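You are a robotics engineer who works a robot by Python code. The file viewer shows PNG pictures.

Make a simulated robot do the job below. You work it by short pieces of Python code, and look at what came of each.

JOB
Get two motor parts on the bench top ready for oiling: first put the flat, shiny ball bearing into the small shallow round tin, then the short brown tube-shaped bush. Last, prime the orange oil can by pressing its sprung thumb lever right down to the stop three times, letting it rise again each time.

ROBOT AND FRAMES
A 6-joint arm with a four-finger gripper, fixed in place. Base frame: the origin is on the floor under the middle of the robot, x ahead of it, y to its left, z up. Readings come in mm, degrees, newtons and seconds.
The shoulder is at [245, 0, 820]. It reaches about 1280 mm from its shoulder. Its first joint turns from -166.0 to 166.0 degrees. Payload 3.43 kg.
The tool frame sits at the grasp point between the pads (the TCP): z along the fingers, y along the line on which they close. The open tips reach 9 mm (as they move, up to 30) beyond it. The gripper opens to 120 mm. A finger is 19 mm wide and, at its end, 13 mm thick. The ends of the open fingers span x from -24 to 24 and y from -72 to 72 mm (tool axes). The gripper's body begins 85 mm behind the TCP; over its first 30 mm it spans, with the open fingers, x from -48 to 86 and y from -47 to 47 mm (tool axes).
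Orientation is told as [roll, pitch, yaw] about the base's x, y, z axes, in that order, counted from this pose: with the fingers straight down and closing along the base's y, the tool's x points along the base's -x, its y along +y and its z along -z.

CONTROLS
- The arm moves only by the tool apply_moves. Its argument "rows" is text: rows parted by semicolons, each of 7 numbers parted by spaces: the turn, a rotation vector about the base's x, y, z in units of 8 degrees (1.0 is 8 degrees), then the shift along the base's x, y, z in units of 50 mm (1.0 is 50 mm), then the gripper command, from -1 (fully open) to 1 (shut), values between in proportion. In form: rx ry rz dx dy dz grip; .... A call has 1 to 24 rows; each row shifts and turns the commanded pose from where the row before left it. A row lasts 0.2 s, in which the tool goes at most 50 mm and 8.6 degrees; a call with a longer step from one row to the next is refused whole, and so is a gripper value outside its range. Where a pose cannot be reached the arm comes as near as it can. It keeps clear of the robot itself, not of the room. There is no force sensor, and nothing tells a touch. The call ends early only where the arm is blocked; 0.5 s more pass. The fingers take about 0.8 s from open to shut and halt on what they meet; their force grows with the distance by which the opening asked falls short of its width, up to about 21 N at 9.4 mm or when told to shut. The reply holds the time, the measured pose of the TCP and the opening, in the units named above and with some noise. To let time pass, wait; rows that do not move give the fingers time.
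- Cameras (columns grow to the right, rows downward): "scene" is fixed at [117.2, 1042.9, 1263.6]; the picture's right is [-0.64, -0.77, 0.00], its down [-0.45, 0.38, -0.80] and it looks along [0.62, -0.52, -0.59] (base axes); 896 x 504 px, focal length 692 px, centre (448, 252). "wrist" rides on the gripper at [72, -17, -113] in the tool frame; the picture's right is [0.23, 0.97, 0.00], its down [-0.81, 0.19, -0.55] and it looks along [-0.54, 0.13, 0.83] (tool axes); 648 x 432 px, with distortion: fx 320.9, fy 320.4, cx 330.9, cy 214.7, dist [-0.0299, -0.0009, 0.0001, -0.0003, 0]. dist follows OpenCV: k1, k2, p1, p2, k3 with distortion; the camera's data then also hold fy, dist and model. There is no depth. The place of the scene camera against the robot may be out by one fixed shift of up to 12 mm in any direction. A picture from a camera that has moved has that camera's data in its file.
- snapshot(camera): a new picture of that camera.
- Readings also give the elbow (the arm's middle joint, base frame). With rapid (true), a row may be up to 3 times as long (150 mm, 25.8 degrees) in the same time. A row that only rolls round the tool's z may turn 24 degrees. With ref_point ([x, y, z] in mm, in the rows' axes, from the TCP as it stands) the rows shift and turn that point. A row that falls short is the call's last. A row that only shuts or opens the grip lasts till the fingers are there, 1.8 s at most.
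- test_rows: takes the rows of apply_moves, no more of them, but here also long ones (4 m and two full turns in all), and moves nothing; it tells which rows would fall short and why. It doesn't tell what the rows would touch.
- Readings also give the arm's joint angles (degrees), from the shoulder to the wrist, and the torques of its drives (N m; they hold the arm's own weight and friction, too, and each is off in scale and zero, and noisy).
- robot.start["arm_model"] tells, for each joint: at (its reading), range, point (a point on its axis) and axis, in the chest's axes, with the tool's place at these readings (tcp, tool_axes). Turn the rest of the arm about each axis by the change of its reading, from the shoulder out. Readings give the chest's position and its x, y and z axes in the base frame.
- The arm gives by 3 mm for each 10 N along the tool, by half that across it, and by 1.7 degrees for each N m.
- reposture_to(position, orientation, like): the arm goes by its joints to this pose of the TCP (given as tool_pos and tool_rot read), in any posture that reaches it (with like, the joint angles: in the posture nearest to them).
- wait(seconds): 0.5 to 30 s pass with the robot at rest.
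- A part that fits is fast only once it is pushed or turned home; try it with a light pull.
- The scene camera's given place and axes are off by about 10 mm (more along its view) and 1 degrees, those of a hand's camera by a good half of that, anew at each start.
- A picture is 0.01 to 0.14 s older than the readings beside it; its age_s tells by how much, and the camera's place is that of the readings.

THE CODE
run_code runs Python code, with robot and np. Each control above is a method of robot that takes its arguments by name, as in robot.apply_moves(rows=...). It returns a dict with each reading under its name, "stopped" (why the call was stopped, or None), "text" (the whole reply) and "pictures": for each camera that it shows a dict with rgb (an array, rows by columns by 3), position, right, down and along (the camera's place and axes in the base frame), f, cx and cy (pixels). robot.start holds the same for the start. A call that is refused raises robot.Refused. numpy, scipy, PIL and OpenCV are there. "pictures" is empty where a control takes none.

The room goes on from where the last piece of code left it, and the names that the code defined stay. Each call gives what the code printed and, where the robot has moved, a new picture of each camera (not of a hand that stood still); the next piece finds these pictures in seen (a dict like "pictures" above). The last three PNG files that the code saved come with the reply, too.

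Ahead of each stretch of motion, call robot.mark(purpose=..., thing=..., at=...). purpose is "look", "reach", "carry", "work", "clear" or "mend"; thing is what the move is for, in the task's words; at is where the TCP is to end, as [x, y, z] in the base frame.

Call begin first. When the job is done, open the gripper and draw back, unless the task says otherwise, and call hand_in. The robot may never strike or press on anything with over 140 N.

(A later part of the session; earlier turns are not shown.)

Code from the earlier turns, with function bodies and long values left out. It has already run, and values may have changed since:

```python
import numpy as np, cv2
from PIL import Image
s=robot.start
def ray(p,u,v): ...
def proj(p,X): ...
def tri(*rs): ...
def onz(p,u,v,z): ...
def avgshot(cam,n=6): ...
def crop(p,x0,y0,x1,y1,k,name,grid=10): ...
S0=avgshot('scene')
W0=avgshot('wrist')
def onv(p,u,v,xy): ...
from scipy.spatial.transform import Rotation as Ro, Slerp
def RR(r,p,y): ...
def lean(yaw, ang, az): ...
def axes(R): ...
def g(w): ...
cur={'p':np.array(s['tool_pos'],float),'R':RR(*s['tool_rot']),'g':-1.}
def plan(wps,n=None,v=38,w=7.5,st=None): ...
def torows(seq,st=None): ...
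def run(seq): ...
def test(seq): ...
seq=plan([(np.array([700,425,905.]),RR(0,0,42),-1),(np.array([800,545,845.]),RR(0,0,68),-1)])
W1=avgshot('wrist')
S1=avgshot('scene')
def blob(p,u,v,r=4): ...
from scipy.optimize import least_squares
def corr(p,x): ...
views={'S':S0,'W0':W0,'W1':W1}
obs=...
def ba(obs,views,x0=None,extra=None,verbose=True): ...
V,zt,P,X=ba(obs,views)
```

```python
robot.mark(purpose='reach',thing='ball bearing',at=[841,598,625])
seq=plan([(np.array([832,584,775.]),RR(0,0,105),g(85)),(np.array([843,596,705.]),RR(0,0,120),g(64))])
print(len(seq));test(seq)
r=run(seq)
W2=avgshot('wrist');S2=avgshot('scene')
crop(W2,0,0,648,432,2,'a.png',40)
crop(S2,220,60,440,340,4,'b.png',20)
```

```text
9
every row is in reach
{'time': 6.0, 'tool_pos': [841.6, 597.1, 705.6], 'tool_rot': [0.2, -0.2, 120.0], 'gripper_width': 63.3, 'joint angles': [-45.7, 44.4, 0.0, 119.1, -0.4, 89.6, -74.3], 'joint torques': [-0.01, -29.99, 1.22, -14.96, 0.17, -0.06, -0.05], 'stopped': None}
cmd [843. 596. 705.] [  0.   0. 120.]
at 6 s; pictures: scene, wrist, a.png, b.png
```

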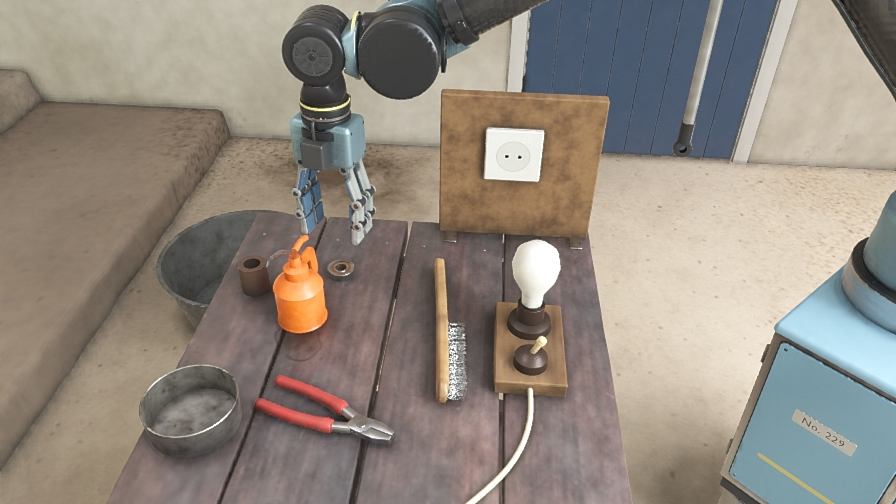

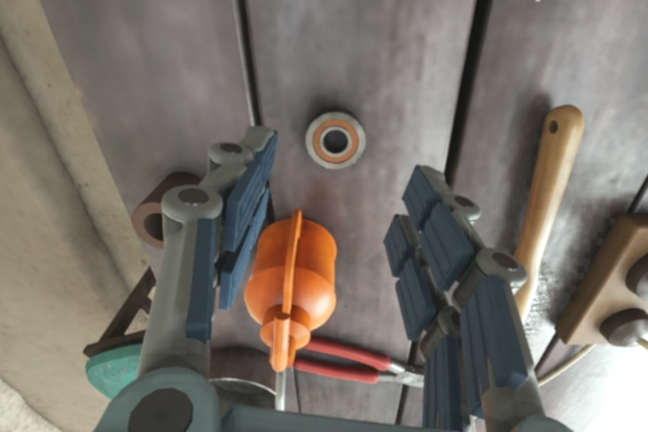

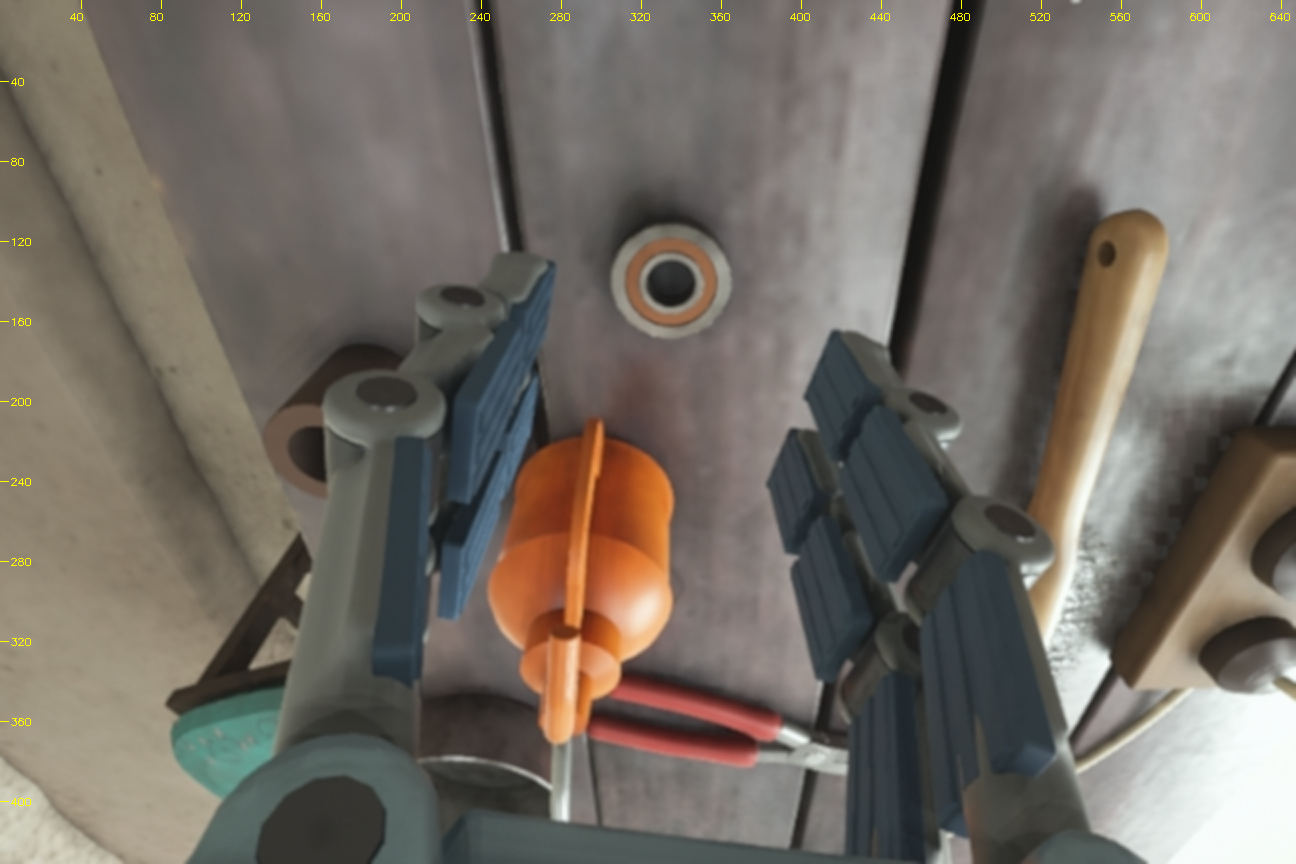

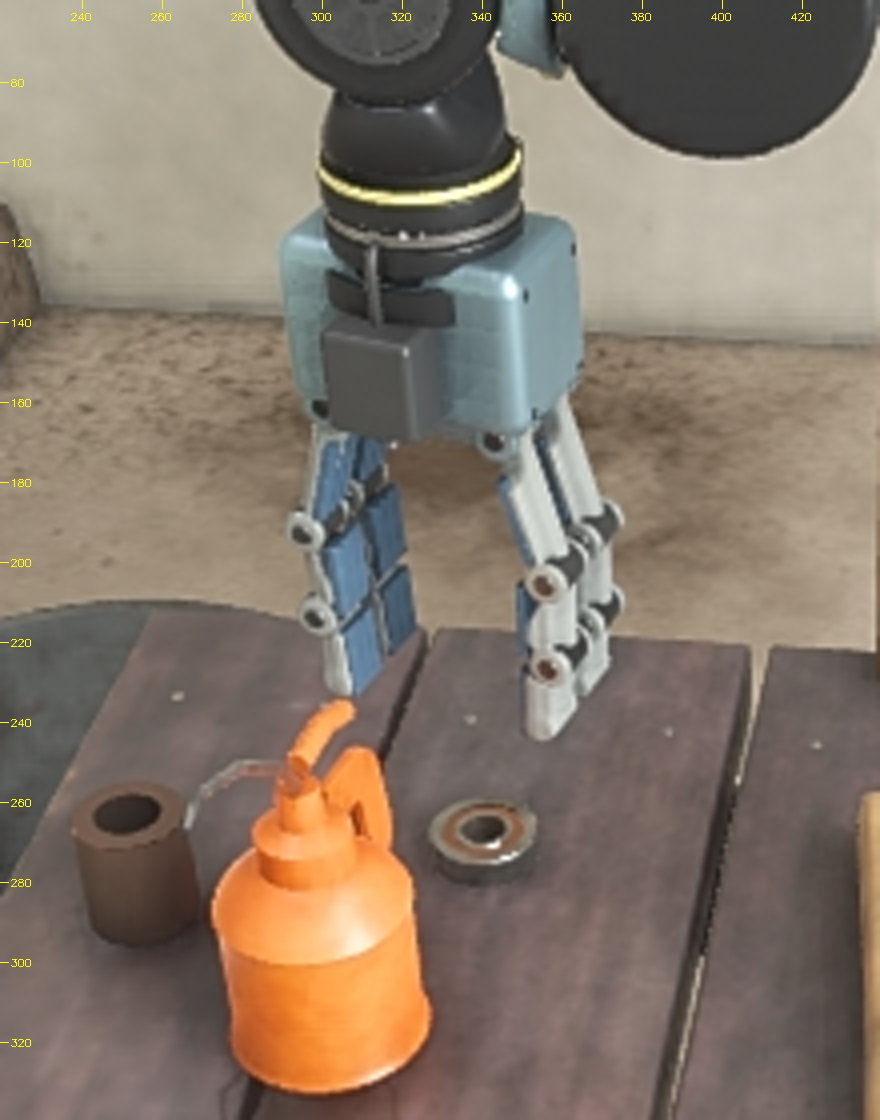

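```python
crop(W2,230,100,450,380,4,'a.png',10)
crop(S2,280,150,390,260,10,'b.png',10)
crop(S1,330,20,430,170,8,'c.png',10)
from scipy.ndimage import map_coordinates, gaussian_filter
def ringedge(p,c,z,r0,r1,chan,sign,angs=np.arange(0,360,10)):
    a=chan(p['rgb'].astype(float));pts=[]
    for t in np.radians(angs):
        rr=np.linspace(r0,r1,60);Xs=np.c_[c[0]+rr*np.cos(t),c[1]+rr*np.sin(t),np.full(60,z)]
        uv=proj(p,Xs);val=map_coordinates(a,[uv[:,1],uv[:,0]],order=3);d=np.gradient(gaussian_filter(val,1.5))*sign
        i=np.argmax(d);pts.append(uv[i])
    return np.array(pts)
def fitc(p,pts,z):
    Q=np.array([onz(p,*uv,z)[:2] for uv in pts])
    so=least_squares(lambda x:np.linalg.norm(Q-x[:2],axis=1)-x[2],[*Q.mean(0),10],loss='soft_l1',f_scale=.3)
    return so.x,np.std(so.fun)
org=lambda a:a[...,0]-a[...,2]
gry=lambda a:a.mean(2)
for nm,p,uv in [('W1',W1,(302,144)),('W2',W2,(335.5,140.5)),('S',S0,(340.4,267))]:
    p=corr(p,X[:6] if nm=='S' else X[6:12])
    c=onz(p,*uv,610)
    for lab,a in [('orange out',(12.5,17.5,org,-1)),('orange in',(7,12.5,org,1)),('outer',(17,24,gry,-1))]:
        x,e=fitc(p,ringedge(p,c,610,*a),610);print(nm,lab,x.round(2),round(e,2),proj(p,[x[0],x[1],610]).round(2),p['position'].round(1))
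```

```text
W1 orange out [840.94 598.52  15.24] 0.14 [[301.84 144.23]] [788.8 472.6 959.6]
W1 orange in [840.84 598.54  10.9 ] 0.15 [[301.92 144.24]] [788.8 472.6 959.6]
W1 outer [840.88 598.63  20.16] 0.21 [[301.91 144.31]] [788.8 472.6 959.6]
W2 orange out [839.24 597.78  15.3 ] 0.11 [[335.08 141.12]] [894.5 543.  819.7]
W2 orange in [839.13 597.88  11.21] 0.13 [[335.09 141.32]] [894.5 543.  819.7]
W2 outer [839.09 597.96  20.25] 0.16 [[335.05 141.45]] [894.5 543.  819.7]
S orange out [841.2  598.04  15.78] 0.58 [[340.53 267.12]] [ 124.3 1019.1 1253.2]
S orange in [840.84 598.08  10.46] 0.36 [[340.64 267.25]] [ 124.3 1019.1 1253.2]
S outer [841.18 598.17  20.17] 0.65 [[340.46 267.17]] [ 124.3 1019.1 1253.2]
at 6 s; pictures: a.png, b.png, c.png
```

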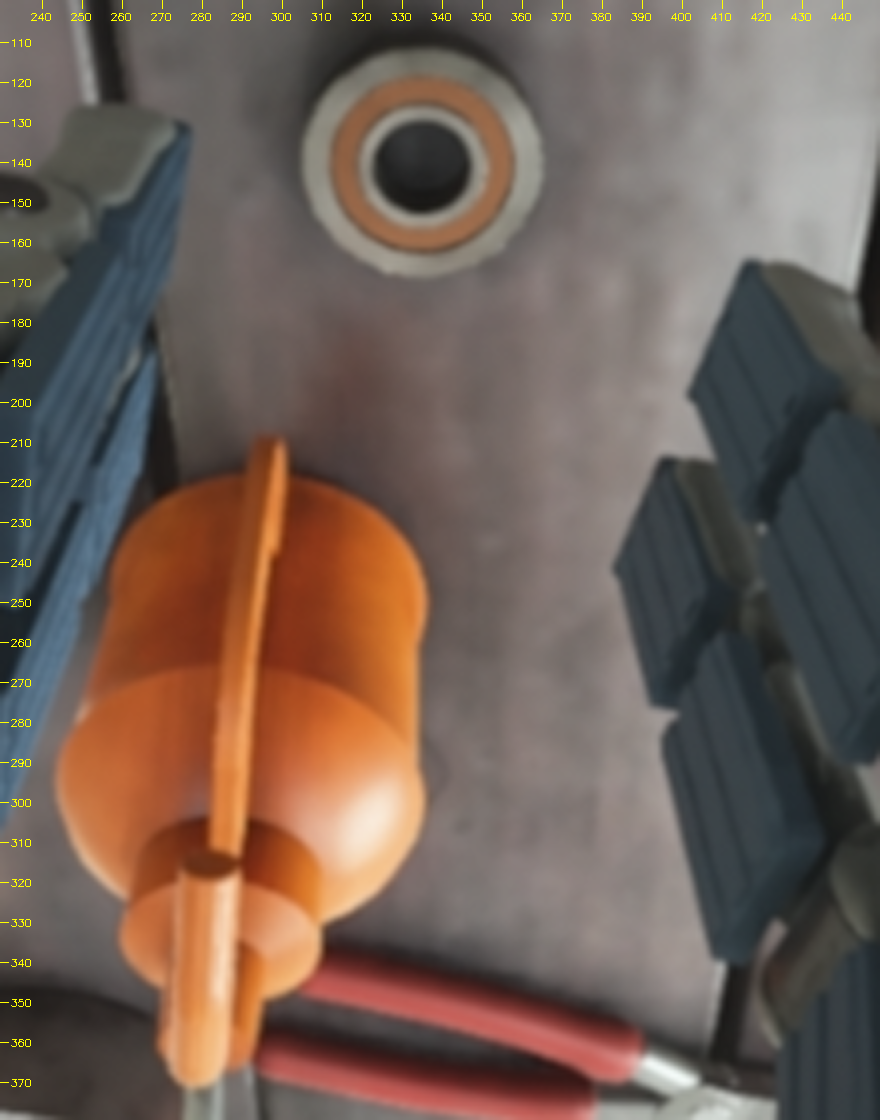

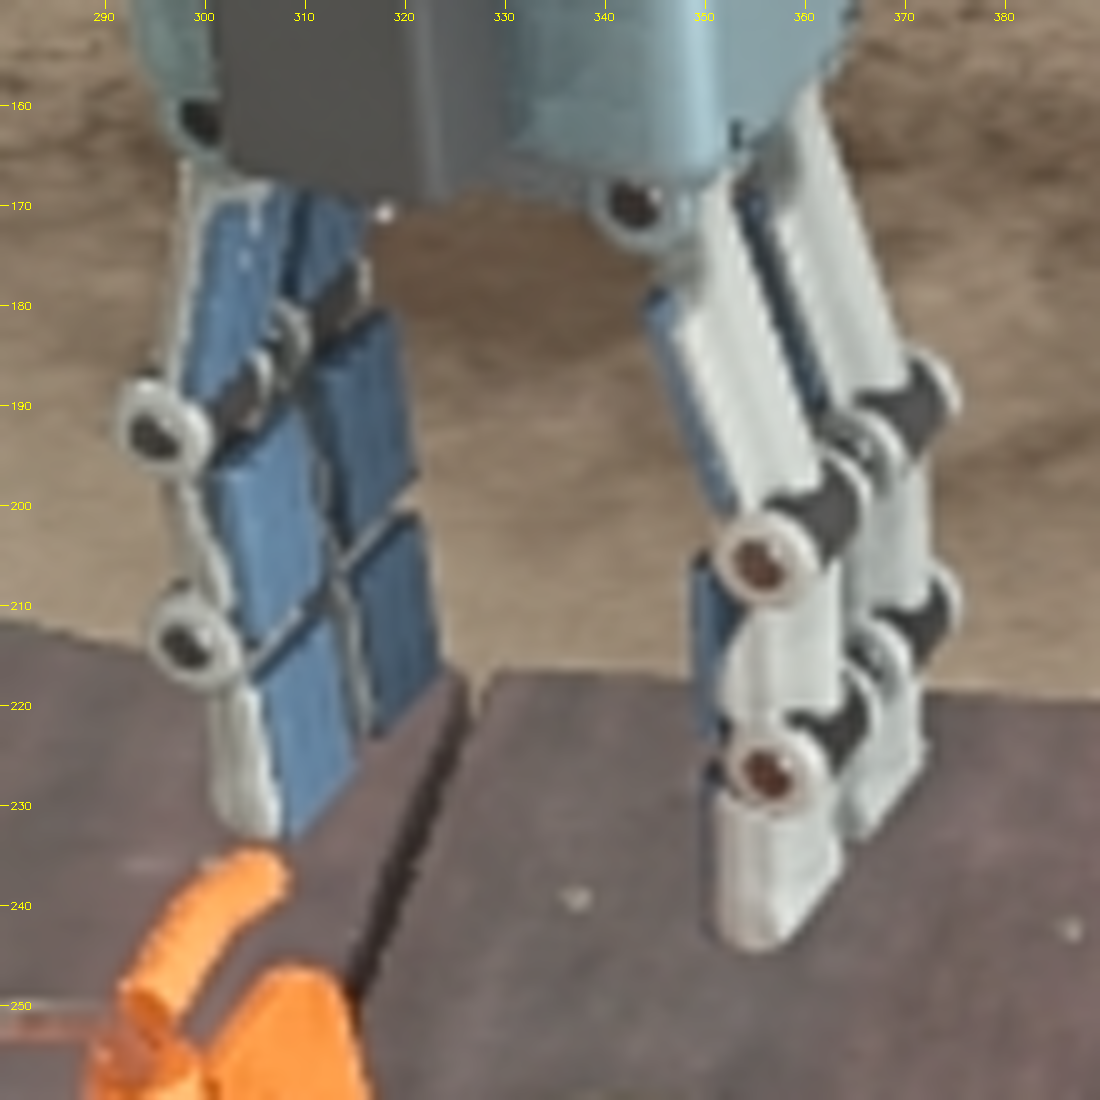

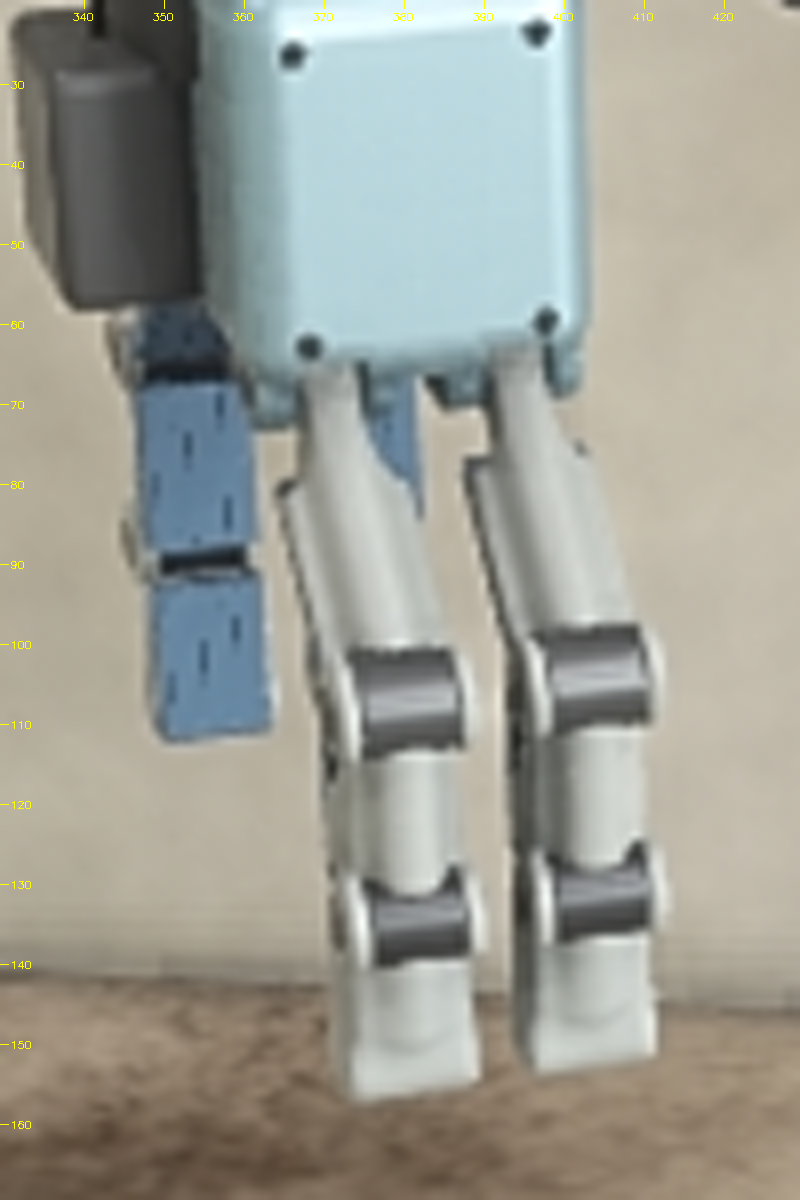

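```python
def pose(r): return np.array(r['tool_pos'],float),axes(RR(*r['tool_rot']))
def camtool(p):
    # tool pose from the nominal wrist camera
    C=np.array([p['right'],p['down'],p['along']]).T
    A=C@CT.T; return np.array(p['position'])-A@PT,A
p0,A0=pose(s);CT=A0.T@np.array([W0['right'],W0['down'],W0['along']]).T;PT=A0.T@(W0['position']-p0);print(PT,CT)
T1=camtool(W1);T2=camtool(W2);print(T1[0],T2[0])
views['W2']=W2
obs['bear']={'S':(340.5,267.15),'W1':(301.9,144.25),'W2':(335.08,141.25)}
obs['lever']['W2']=(282,315.3)
obs['blockNL']['W2']=(555.5,328)
del obs['blockNL']['W2']
tips=[(T2,'W2',(24,31.6),(417,165),1),(T2,'W2',(5,31.6),(402,198.5),1),(T2,'W2',(-5,31.6),(395.5,214),1),(T2,'W2',(-24,31.6),(383,241),1),(T2,'W2',(24,-31.6),(277.3,131),1),
(T2,'S',(-24,-31.6),(308.5,233.5),1),(T2,'S',(-5,-31.6),(315.5,226),1),(T2,'S',(5,-31.6),(317.5,223.3),1),(T2,'S',(24,-31.6),(324,216),1),
(T1,'W1',(24,59.8),(490,198),0),(T1,'W1',(5,59.8),(469,231),0),(T1,'W1',(-5,59.8),(458,247),0),(T1,'W1',(-24,59.8),(442,277),0),
(T1,'W1',(24,-59.8),(197.5,130),0),(T1,'W1',(5,-59.8),(197,174),0),(T1,'W1',(-5,-59.8),(195.5,192),0),(T1,'W1',(-24,-59.8),(195,227),0),
(T1,'S',(-24,-59.8),(349.3,112),0),(T1,'S',(-5,-59.8),(363.7,111),0)]
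for z63 in (20,23,25,27):
    def extra(V,z,P,x):
        return np.concatenate([(proj(V[v],T[0]+T[1]@np.array([*xy,z63 if k else 9]))[0]-uv)/(1.5 if v[0]=='W' else .8) for T,v,xy,uv,k in tips])
    V,zt,P,X=ba(obs,views,extra=extra,verbose=z63==23)
    e=extra(V,zt,P,X);print(z63,(e**2).sum().round(1),zt.round(1),P['bear'].round(1),X[:12].round(1))
    if z63==23: print(e.reshape(-1,2).round(1).tolist())
```

```text
[  73.4         -15.80432432 -112.12775452] [[ 0.2293     -0.811      -0.5382    ]
 [ 0.97329834  0.19196488  0.1253456 ]
 [ 0.00179873 -0.5526658   0.83342004]]
[799.23541304 550.38204401 846.65370311] [839.59858108 599.66524237 707.00086079]
20 86.7 603.6 [838.8 599.1 615.6] [ 8.2  1.2 30.7  0.   1.5 -0.4 -4.7 -1.4  2.1  0.2  0.6 -0.6]
cost 45.4563306227127 scene [ 8.55  0.11 29.79 -0.14  1.46 -0.42] wrist [-4.77 -1.89  2.42  0.35  0.52 -0.57] z 601.2 +- 1.2
n1 [643.5 293.9 600.9] [0.9 0.8 1.3] {'S': [0.2, -0.2], 'W0': [0.2, 0.1]}
n3 [814.8 459.2 601.2] [0.9 0.7 1.2] {'S': [0.1, 0.0], 'W0': [0.0, 0.1]}
n4 [859.4 499.8 601.2] [0.7 0.6 1.2] {'S': [-0.6, -0.0], 'W0': [0.4, 0.1], 'W1': [0.1, -0.4]}
n5 [915.  555.2 601.3] [0.8 0.6 1.3] {'S': [-0.0, 0.3], 'W0': [0.3, 0.2], 'W1': [-0.1, -0.2]}
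n6 [959.2 594.3 601.6] [1.1 0.8 1.3] {'W0': [-0.2, -1.0], 'W1': [-0.1, 0.2]}
n7 [1003.3  636.7  601.2] [1.3 1.  1.3] {'S': [-0.0, -0.0], 'W0': [-0.0, -0.1]}
toggle [509.1 525.1 662.3] [1.1 1.5 1.5] {'S': [0.2, 0.2], 'W0': [0.0, 0.3]}
hole1 [754.3 350.7 749.9] [1.7 1.2 1.7] {'S': [0.3, 0.5], 'W0': [-0.0, 0.5]}
hole2 [740.7 337.2 750. ] [1.7 1.2 1.7] {'S': [0.3, 0.5], 'W0': [-0.0, 0.4]}
boardTL [832.6 411.7 838. ] [1.8 1.2 1.4] {'S': [0.3, 1.0], 'W0': [-0.1, 0.8]}
boardTR [664.9 244.5 840.3] [1.6 1.  1.6] {'S': [0.4, 0.7], 'W0': [-0.0, 0.5]}
bear [839.1 599.1 613.4] [0.4 0.4 0.9] {'S': [0.0, -0.2], 'W1': [0.6, 0.2], 'W2': [-0.1, -0.3]}
bush [889.9 712.  645.4] [0.8 0.7 0.9] {'S': [0.3, 0.2], 'W1': [-0.2, 0.3]}
spout [722.9 763.9 765.6] [1.1 1.4 1.2] {'S': [-0.2, -0.1], 'W1': [0.1, -0.1]}
lever [818.5 661.3 706.8] [0.7 0.9 1. ] {'S': [-0.3, 0.2], 'W1': [-0.2, -0.8], 'W2': [-0.1, 0.3]}
blockNL [522.9 586.7 620.6] [1.  1.1 1.3] {'S': [0.7, 0.2], 'W0': [-0.3, 0.4], 'W1': [-0.0, 0.4]}
pl1 [703.5 781.1 608.5] [1.3 1.2 1.5] {'S': [-0.3, -0.0], 'W0': [-0.9, 0.0], 'W1': [0.7, 0.3]}
pl2 [686.  817.7 609.1] [1.3 1.2 1.5] {'S': [-0.2, -0.3], 'W0': [-0.7, -0.8], 'W1': [0.4, 0.7]}
23 47.4 601.2 [839.1 599.1 613.4] [ 8.5  0.1 29.8 -0.1  1.5 -0.4 -4.8 -1.9  2.4  0.4  0.5 -0.6]
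[[0.4, -0.5], [0.3, 0.7], [-0.2, 1.6], [-0.3, 3.1], [0.2, -0.1], [0.0, -1.4], [-0.7, -0.9], [0.9, -2.1], [0.4, -1.5], [-1.6, -1.8], [-1.4, -0.4], [-0.7, 0.1], [-1.3, -0.8], [0.6, -1.2], [0.1, -0.8], [0.8, 1.1], [0.6, 1.4], [-0.7, 1.5], [-1.5, 0.6]]
25 33.7 599.6 [839.4 599.1 611.9] [ 9.2 -0.9 28.8 -0.3  1.4 -0.4 -4.9 -2.1  2.6  0.4  0.5 -0.6]
27 29.7 597.8 [839.6 599.2 610.2] [10.1 -2.1 27.7 -0.4  1.4 -0.4 -5.  -2.4  2.8  0.5  0.5 -0.5]
at 6 s; pictures: none, as the robot has not moved
```

```python
z63=27
V,zt,P,X=ba(obs,views,extra=extra,verbose=False)
Sc=V['S']
def circ(c,r,z,n=72):
    t=np.linspace(0,2*np.pi,n,endpoint=False);return np.c_[c[0]+r*np.cos(t),c[1]+r*np.sin(t),np.full(n,z)]
def overlay(p,sets,x0,y0,x1,y1,k,name):
    a=cv2.resize(p['rgb'][y0:y1,x0:x1],None,fx=k,fy=k,interpolation=cv2.INTER_CUBIC).copy()
    cols=[(0,255,0),(255,0,255),(0,255,255),(255,255,0),(255,0,0),(0,0,255)]
    for i,Xs in enumerate(sets):
        for u,v in proj(p,Xs): cv2.circle(a,(int((u-x0+.5)*k),int((v-y0+.5)*k)),1,cols[i%6],-1)
    Image.fromarray(a).save(name)
def c2(pts,x0,y0,k): return [(x0+x/k-.5,y0+y/k-.5) for x,y in pts]
rimS=c2([(38,842),(58,785),(120,716),(200,675),(290,659),(360,672),(415,712),(433,765),(415,820),(335,903),(260,938),(180,951),(110,941),(60,905)],130,200,4)
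rimW=c2([(662,1030),(690,975),(780,918),(875,901),(960,918),(1015,990),(1000,1050),(920,1110),(810,1133),(720,1118),(680,1085)],250,115,5)
for z in (630,635,640,645):
    print(z,fitc(Sc,rimS,z),fitc(V['W1'],rimW,z))
print('bush',P['bush'])
for nm in ('S','W1'):
    print(fitc(V[nm],ringedge(V[nm],P['bush'],P['bush'][2],7,16,gry,1),P['bush'][2]))
overlay(Sc,[circ(P['bush'],20,P['bush'][2]),circ(P['bush'],20,zt),circ(P['bear'],20,P['bear'][2]),circ(P['bear'],20,zt)],220,220,380,350,8,'a.png')
```

```text
630 (array([721.94041143, 884.08701227,  54.074345  ]), np.float64(0.5566666920779687)) (array([713.89406668, 895.21574738,  54.55641119]), np.float64(0.5743620264122496))
635 (array([717.14815809, 885.18549121,  53.63711376]), np.float64(0.5521469655161254)) (array([715.09735872, 888.75419385,  53.71647603]), np.float64(0.5652403148030759))
640 (array([712.35590206, 886.28396961,  53.19988422]), np.float64(0.5476274643793402)) (array([716.30066355, 882.29259025,  52.87656401]), np.float64(0.5561292933502838))
645 (array([707.56364328, 887.38244745,  52.7626564 ]), np.float64(0.5431081917647143)) (array([717.50398155, 875.83093515,  52.03667601]), np.float64(0.547029057457686))
bush [890.47877509 712.65729924 642.73660415]
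(array([890.83998892, 712.96302831,  11.66700328]), np.float64(0.25893257599431285))
(array([890.61829626, 712.59172152,  11.38551699]), np.float64(0.11937592370194466))
at 6 s; pictures: a.png
```

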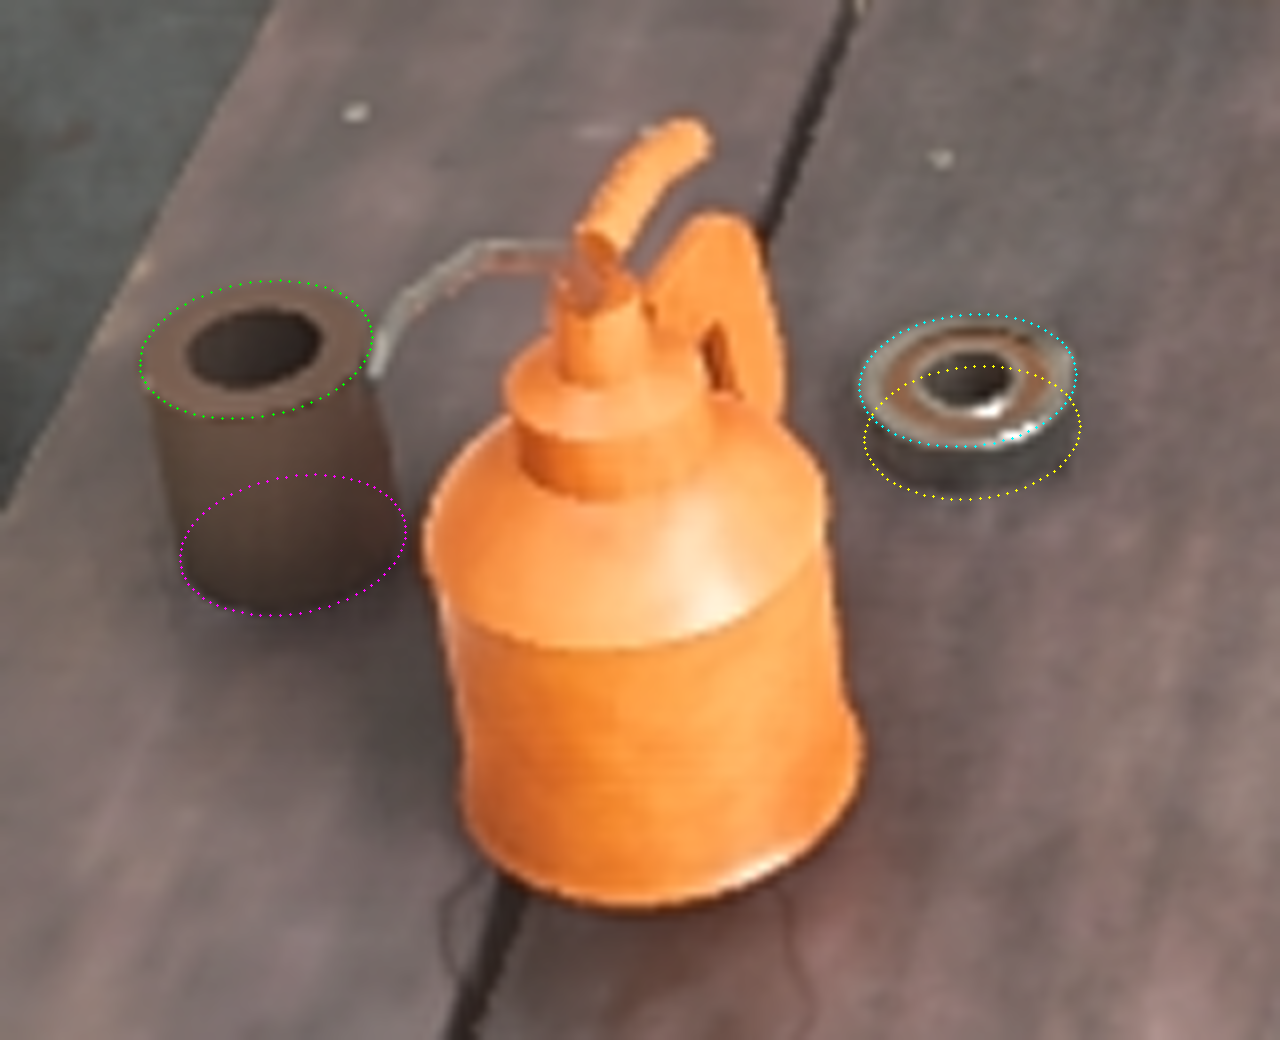

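```python
tin=np.array([715.5,885.6]);
off=cur['p']-T2[0];print(off)
Rb=RR(0,0,120);tx=axes(Rb)[:,0]
tgt=np.r_[P['bear'][:2]+16*tx[:2],zt+29.6+2.6]+off
print(tgt)
for z in (630,700,760): test([(np.array([830,700,790.]),RR(0,0,80),0),(np.array([721,886,z],float),RR(0,0,45),0)])
robot.mark(purpose='reach',thing='ball bearing',at=tgt.round().tolist())
seq=plan([(tgt+[0,0,32],Rb,g(56)),(tgt,Rb,g(54))],n=5)
r=run(seq)
W3=avgshot('wrist');S3=avgshot('scene')
crop(W3,200,80,520,340,4,'a.png',20)
crop(S3,280,200,400,310,9,'b.png',10)
```

```text
[ 3.40141892 -3.66524237 -2.00086079]
[851.05066373 581.62981578 627.9723491 ]
every row is in reach
every row is in reach
every row is in reach
{'time': 7.8, 'tool_pos': [847.6, 583.6, 628.8], 'tool_rot': [0.1, 0.2, 119.9], 'gripper_width': 54.5, 'joint angles': [-44.7, 49.0, 0.0, 126.6, -0.6, 89.6, -75.3], 'joint torques': [0.33, -29.96, 1.02, -14.07, 0.16, 0.17, -0.1], 'stopped': None}
cmd [851.1 581.6 628. ] [  0.   0. 120.]
at 8 s; pictures: scene, wrist, a.png, b.png
```

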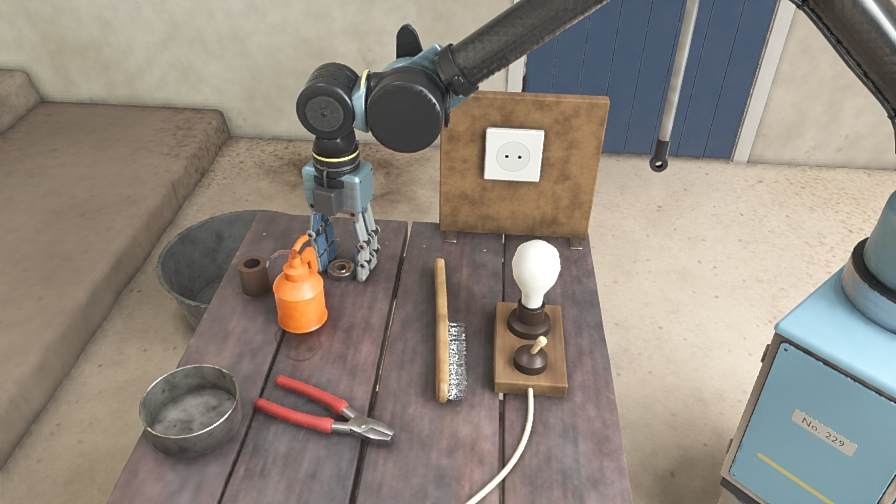

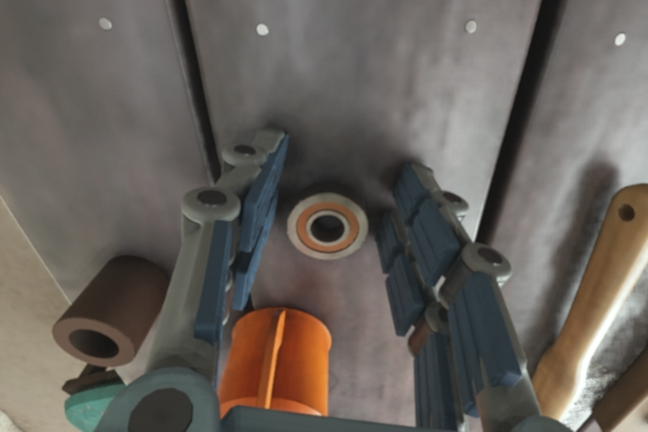

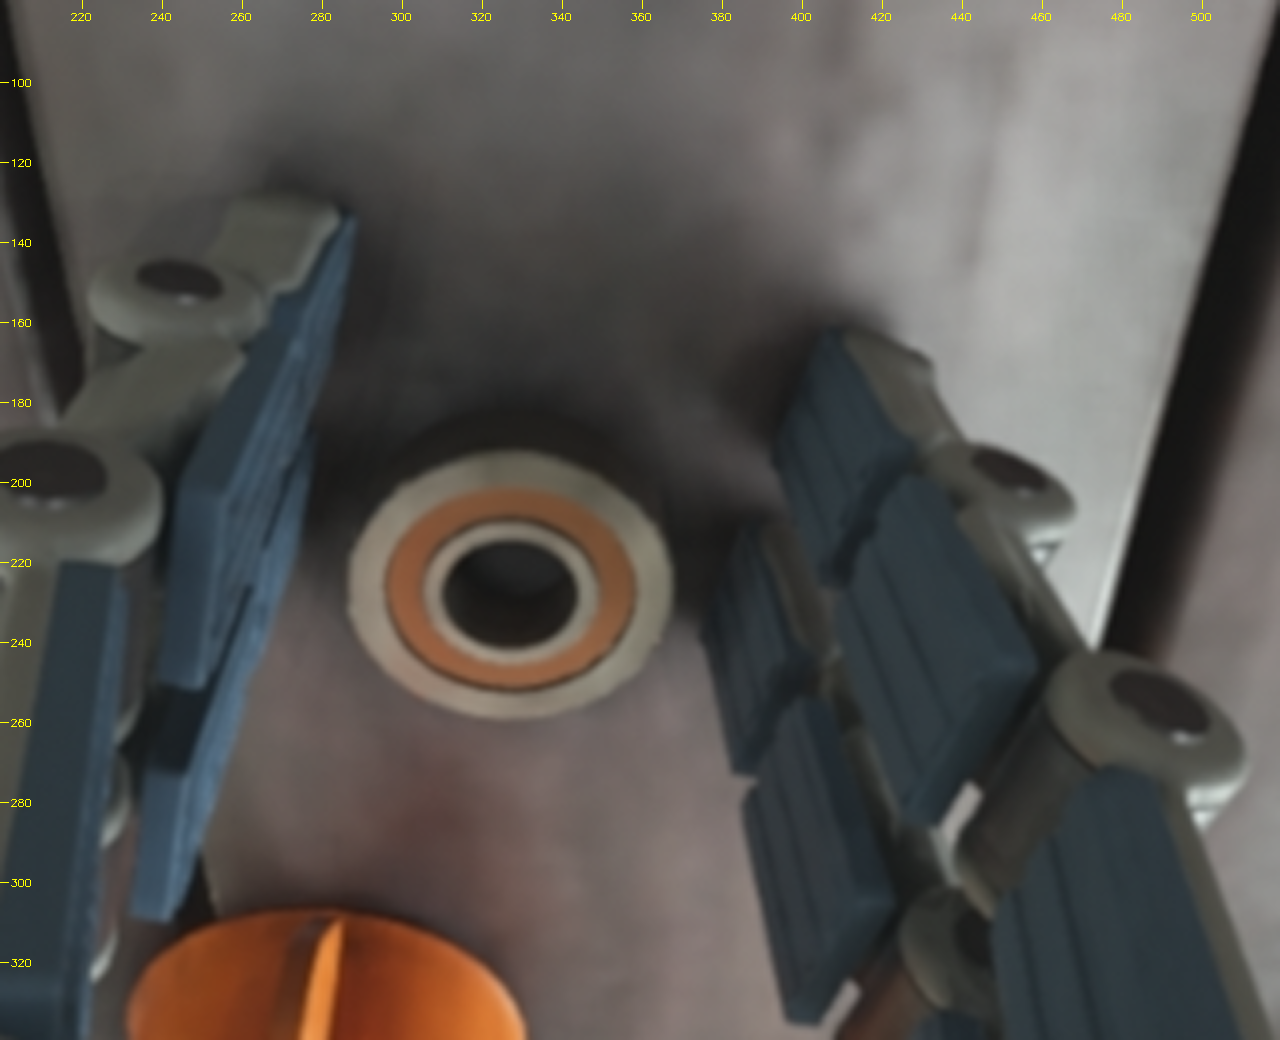

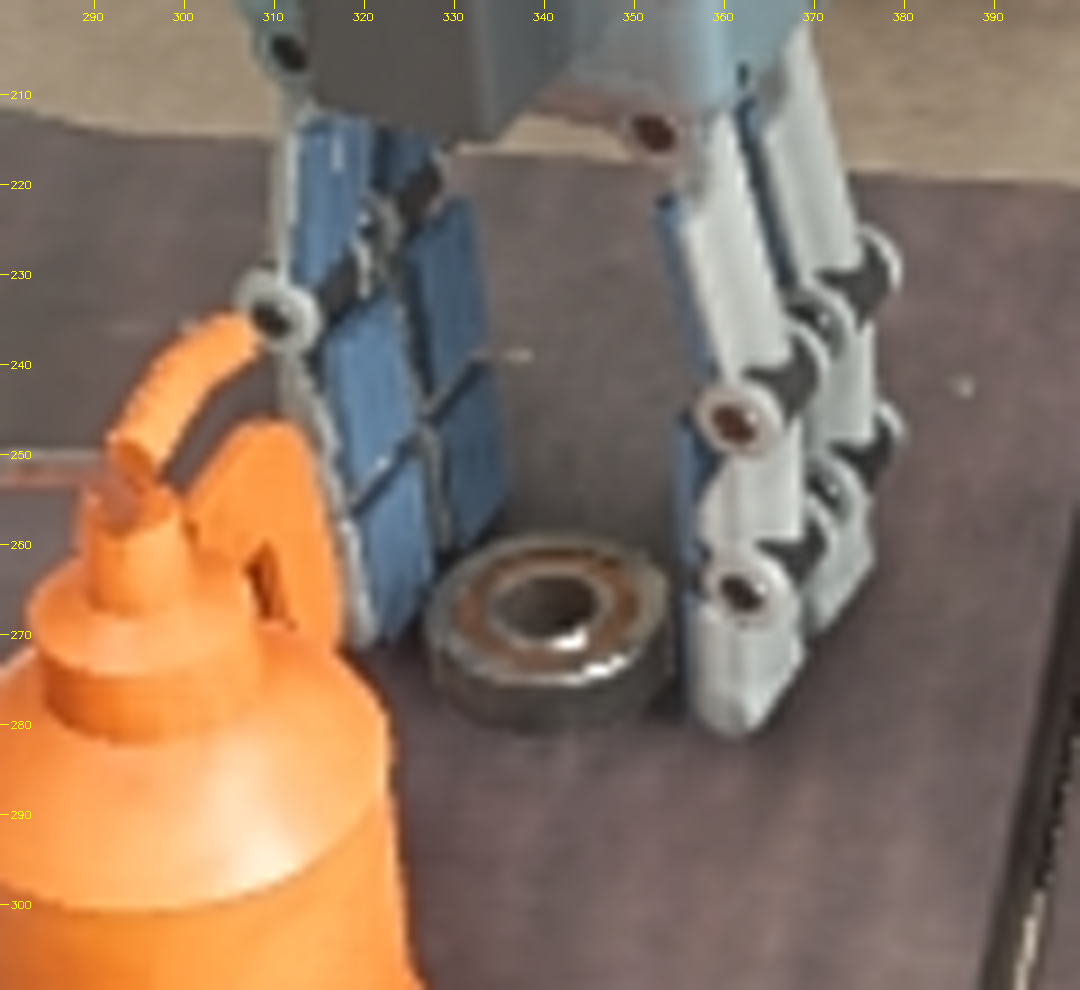

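```python
def intool(p,Xw):
    T=camtool(p);return (np.atleast_2d(Xw)-T[0])@T[1]
T3=camtool(W3);print(T3[0])
p=corr(W3,X[6:12]);c=onz(p,327.5,227,610)
for lab,a in [('orange out',(12.5,17.5,org,-1)),('orange in',(7,12.5,org,1)),('outer',(17,24,gry,-1))]:
    x,e=fitc(p,ringedge(p,c,610,*a),610);print(lab,x.round(2),round(e,2),proj(p,[x[0],x[1],610]).round(2),intool(W3,[x[0],x[1],610]).round(1))
views['W3']=W3
obs['bear']['W3']=tuple(proj(p,[x[0],x[1],610])[0])
for n,uv in [('n6',(106,23.5)),('n5',(262.5,29.5)),('n4',(471,26.5)),('n3',(620,39))]: obs[n]['W3']=blob(W3,*uv,10)
obs['bush']['W3']=(93.5,343)
tips+=[(T3,'W3',(24,27.2),(408.5,162),1),(T3,'W3',(5,27.2),(394,194),1),(T3,'W3',(-5,27.2),(387,211),1),(T3,'W3',(-24,27.2),(374.7,237),1),(T3,'W3',(24,-27.2),(288.3,133),1),
(T3,'S',(-24,-27.2),(322.5,271),1),(T3,'S',(5,-27.2),(330.5,260),1),(T3,'S',(24,-27.2),(336,253.5),1)]
for z63 in (26,28,27):
    V,zt,P,X=ba(obs,views,extra=extra,verbose=z63==27)
    e=extra(V,zt,P,X);print(z63,(e**2).sum().round(1),zt.round(1),P['bear'].round(1),intool(W3,P['bear']).round(1))
print(e.reshape(-1,2).round(1).tolist())
```

```text
[848.71101399 585.60352048 628.59055855]
orange out [841.8  599.04  14.8 ] 0.13 [[327.15 227.5 ]] [[-15.1  -0.8  18.6]]
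orange in [841.68 599.18  10.96] 0.1 [[327.13 227.8 ]] [[-15.3  -0.7  18.6]]
outer [841.45 599.46  19.66] 0.16 [[327.09 228.41]] [[-15.7  -0.7  18.6]]
26 57.2 599.1 [840.4 599.6 610.8] [[-16.4   0.2  17.8]]
28 52.2 597.6 [840.5 599.7 609.3] [[-16.3   0.   19.3]]
cost 47.183217223282526 scene [12.39  0.7  27.08 -0.21  1.24 -0.45] wrist [-4.57 -2.46  2.28  0.4   0.38 -0.74] z 598.3 +- 0.6
n1 [643.9 293.2 598. ] [0.8 0.7 0.7] {'S': [0.1, -0.2], 'W0': [0.1, 0.1]}
n3 [815.5 459.8 598.3] [0.5 0.4 0.6] {'S': [-0.1, 0.2], 'W0': [0.3, -0.0], 'W3': [0.0, -0.1]}
n4 [860.4 499.6 598.5] [0.4 0.3 0.6] {'S': [-0.3, -0.2], 'W0': [0.2, 0.0], 'W1': [0.4, -0.4], 'W3': [-0.1, -0.1]}
n5 [916.9 555.8 598.2] [0.4 0.4 0.7] {'S': [-0.2, 0.2], 'W0': [0.2, 0.3], 'W1': [-0.2, 0.1], 'W3': [0.1, -0.0]}
n6 [961.4 595.  598.6] [0.5 0.6 0.8] {'W0': [-0.4, -0.8], 'W1': [-0.2, 0.2], 'W3': [-0.0, 0.0]}
n7 [1005.1  637.8  598.2] [1.  0.8 0.7] {'S': [0.0, -0.0], 'W0': [0.1, 0.1]}
toggle [508.3 524.6 660.2] [1.  1.4 1.5] {'S': [0.1, 0.1], 'W0': [0.0, 0.1]}
hole1 [754.6 350.6 748.2] [1.7 1.2 1.6] {'S': [0.2, 0.4], 'W0': [-0.0, 0.4]}
hole2 [740.9 337.  748.3] [1.7 1.2 1.6] {'S': [0.2, 0.3], 'W0': [-0.0, 0.3]}
boardTL [832.7 411.9 836.8] [1.7 1.2 1.3] {'S': [0.2, 0.9], 'W0': [-0.1, 0.7]}
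boardTR [665.  244.3 839.2] [1.6 0.9 1.4] {'S': [0.2, 0.4], 'W0': [-0.0, 0.3]}
bear [840.4 599.7 610. ] [0.3 0.3 0.6] {'S': [-0.2, -0.0], 'W1': [0.3, 0.0], 'W2': [-0.5, -0.4], 'W3': [0.3, 0.1]}
bush [891.1 713.3 642.7] [0.5 0.6 0.6] {'S': [0.2, 0.2], 'W1': [-0.2, 0.1], 'W3': [-0.0, 0.1]}
spout [722.5 764.6 764.2] [1.1 1.4 1.1] {'S': [-0.3, -0.2], 'W1': [0.2, -0.3]}
lever [818.9 662.2 704.9] [0.7 0.9 0.9] {'S': [-0.5, 0.1], 'W1': [-0.2, -0.9], 'W2': [-0.1, 0.3]}
blockNL [522.2 586.5 618.1] [0.9 1.  1.2] {'S': [0.5, 0.1], 'W0': [-0.3, 0.3], 'W1': [0.0, 0.3]}
pl1 [703.4 782.  605.6] [1.2 1.2 1.4] {'S': [-0.4, -0.0], 'W0': [-0.6, 0.2], 'W1': [0.7, 0.0]}
pl2 [685.9 818.7 606.2] [1.2 1.2 1.4] {'S': [-0.3, -0.3], 'W0': [-0.5, -0.7], 'W1': [0.3, 0.4]}
27 53.3 598.3 [840.4 599.7 610. ] [[-16.3   0.1  18.5]]
[[0.2, -0.7], [0.3, 0.1], [-0.1, 0.8], [-0.0, 1.9], [2.4, -0.0], [1.0, -0.2], [0.3, 0.4], [1.9, -0.8], [1.4, -0.2], [-1.6, -1.2], [-1.4, 0.2], [-0.7, 0.6], [-1.4, -0.3], [0.7, -1.0], [0.2, -0.6], [0.8, 1.3], [0.6, 1.5], [-0.3, 0.4], [-1.1, -0.5], [-1.5, -1.3], [-1.3, 0.7], [-1.2, 0.5], [-0.9, 2.5], [0.3, -1.0], [-0.6, -0.5], [0.5, -0.5], [0.6, -1.0]]
at 8 s; pictures: none, as the robot has not moved
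```

```python
r=run([(cur['p'],cur['R'],g(27))])
W4=avgshot('wrist');S4=avgshot('scene')
crop(W4,200,80,520,340,4,'a.png',20)
crop(S4,280,200,400,310,9,'b.png',10)
```

```text
{'time': 8.4, 'tool_pos': [847.2, 584.6, 630.1], 'tool_rot': [0.1, 0.1, 119.8], 'gripper_width': 39.7, 'joint angles': [-44.7, 49.0, 0.0, 126.5, -0.6, 89.6, -75.2], 'joint torques': [-0.84, -29.84, 1.11, -13.17, 0.24, 0.37, -0.08], 'stopped': None}
cmd [851.1 581.6 628. ] [  0.   0. 120.]
at 8 s; pictures: scene, wrist, a.png, b.png
```

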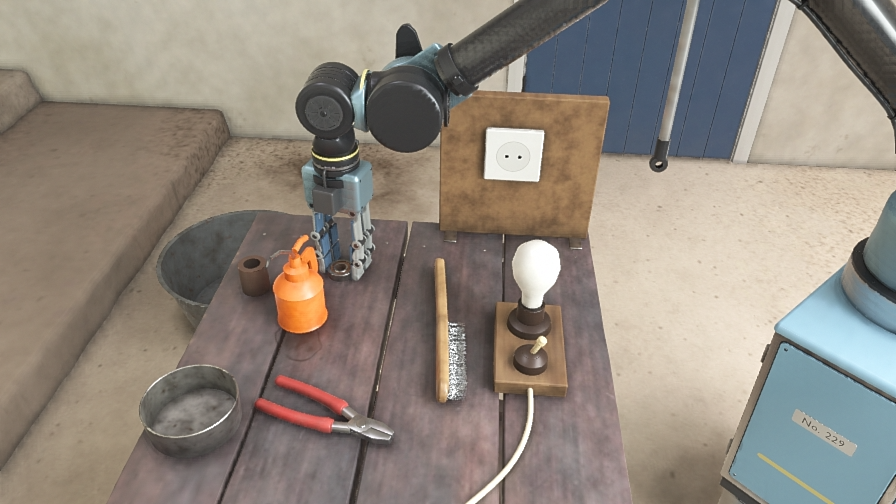

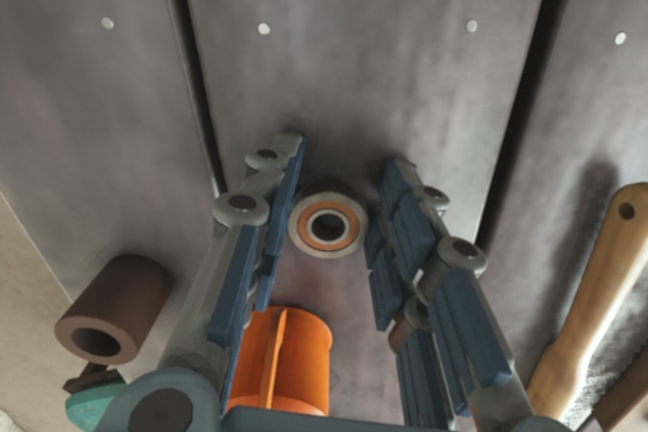

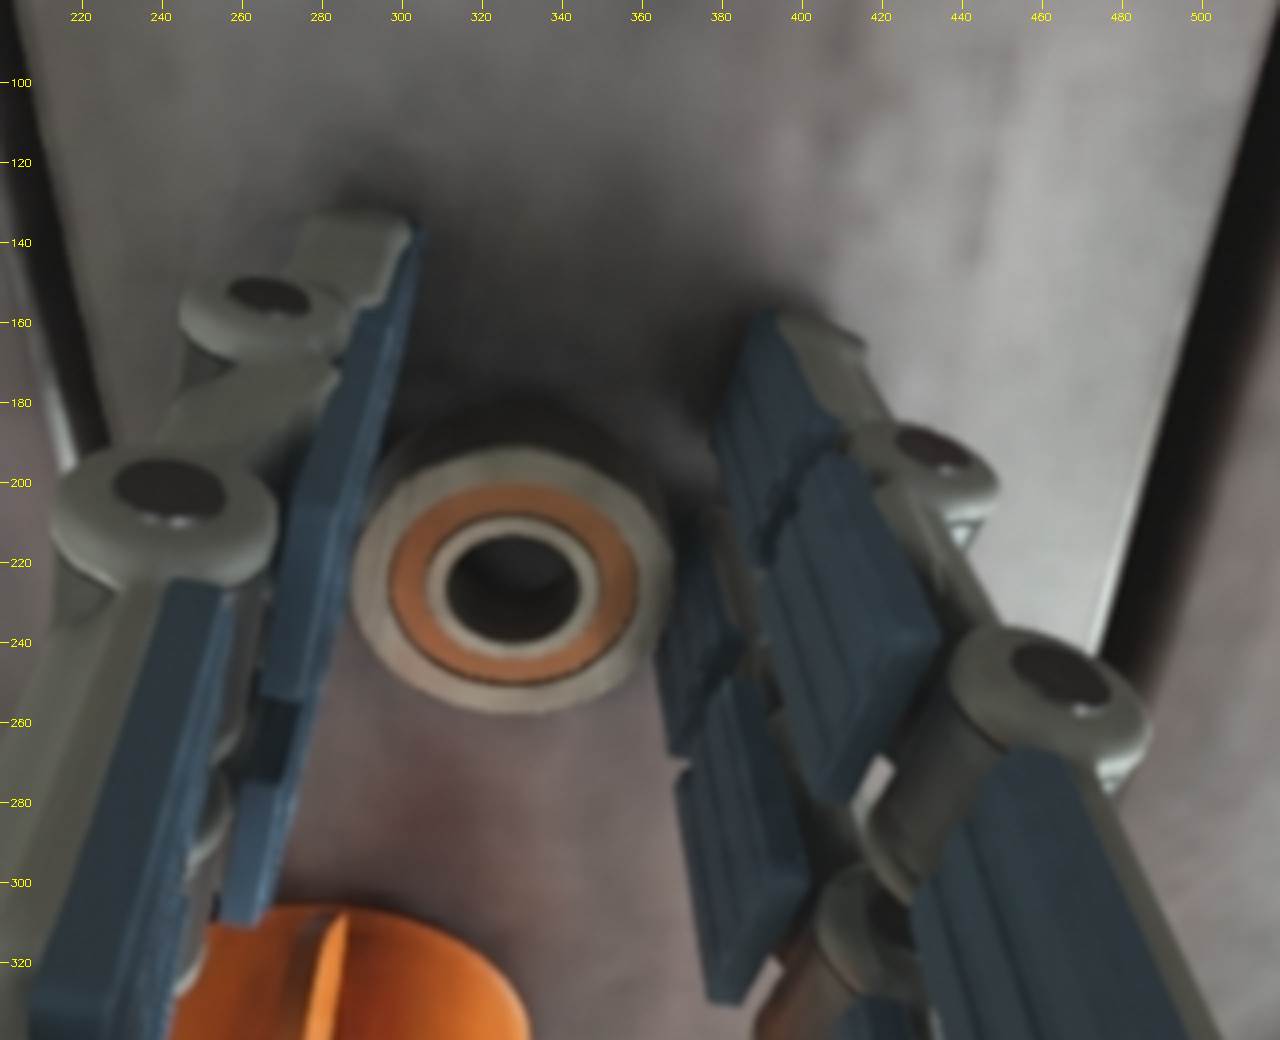

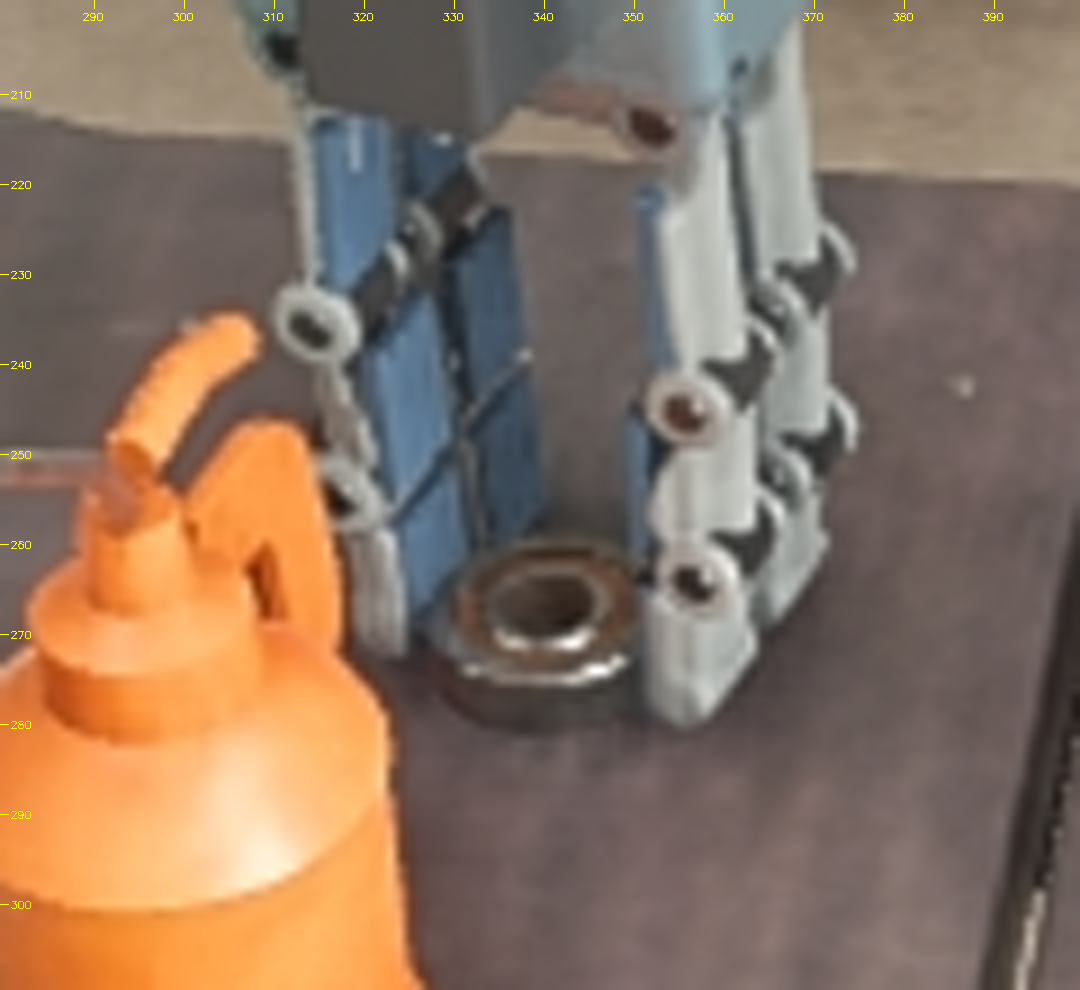

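```python
gb=g(27);Rt=RR(0,0,45)
robot.mark(purpose='carry',thing='ball bearing',at=[718,888,633])
seq=plan([(np.array([853,584,700.]),RR(0,0,118),gb),(np.array([852,650,780.]),RR(0,0,100),gb),(np.array([812,790,780.]),RR(0,0,70),gb),(np.array([733,874,735.]),RR(0,0,48),gb),(np.array([720,884,690.]),Rt,gb)],v=36)
print(len(seq));test(seq)
r=run(seq)
W5=avgshot('wrist');S5=avgshot('scene')
crop(W5,140,20,540,340,3,'a.png',20)
crop(S5,90,230,330,480,4,'b.png',20)
```

```text
15
every row is in reach
{'time': 12.5, 'tool_pos': [718.6, 884.4, 691.0], 'tool_rot': [0.1, 0.0, 44.9], 'gripper_width': 39.7, 'joint angles': [-62.5, 67.7, 0.0, 98.5, -0.6, 89.7, 17.5], 'joint torques': [-0.14, -36.94, 1.46, -16.97, 0.2, 0.05, -0.12], 'stopped': None}
cmd [720. 884. 690.] [ 0.  0. 45.]
at 13 s; pictures: scene, wrist, a.png, b.png
```

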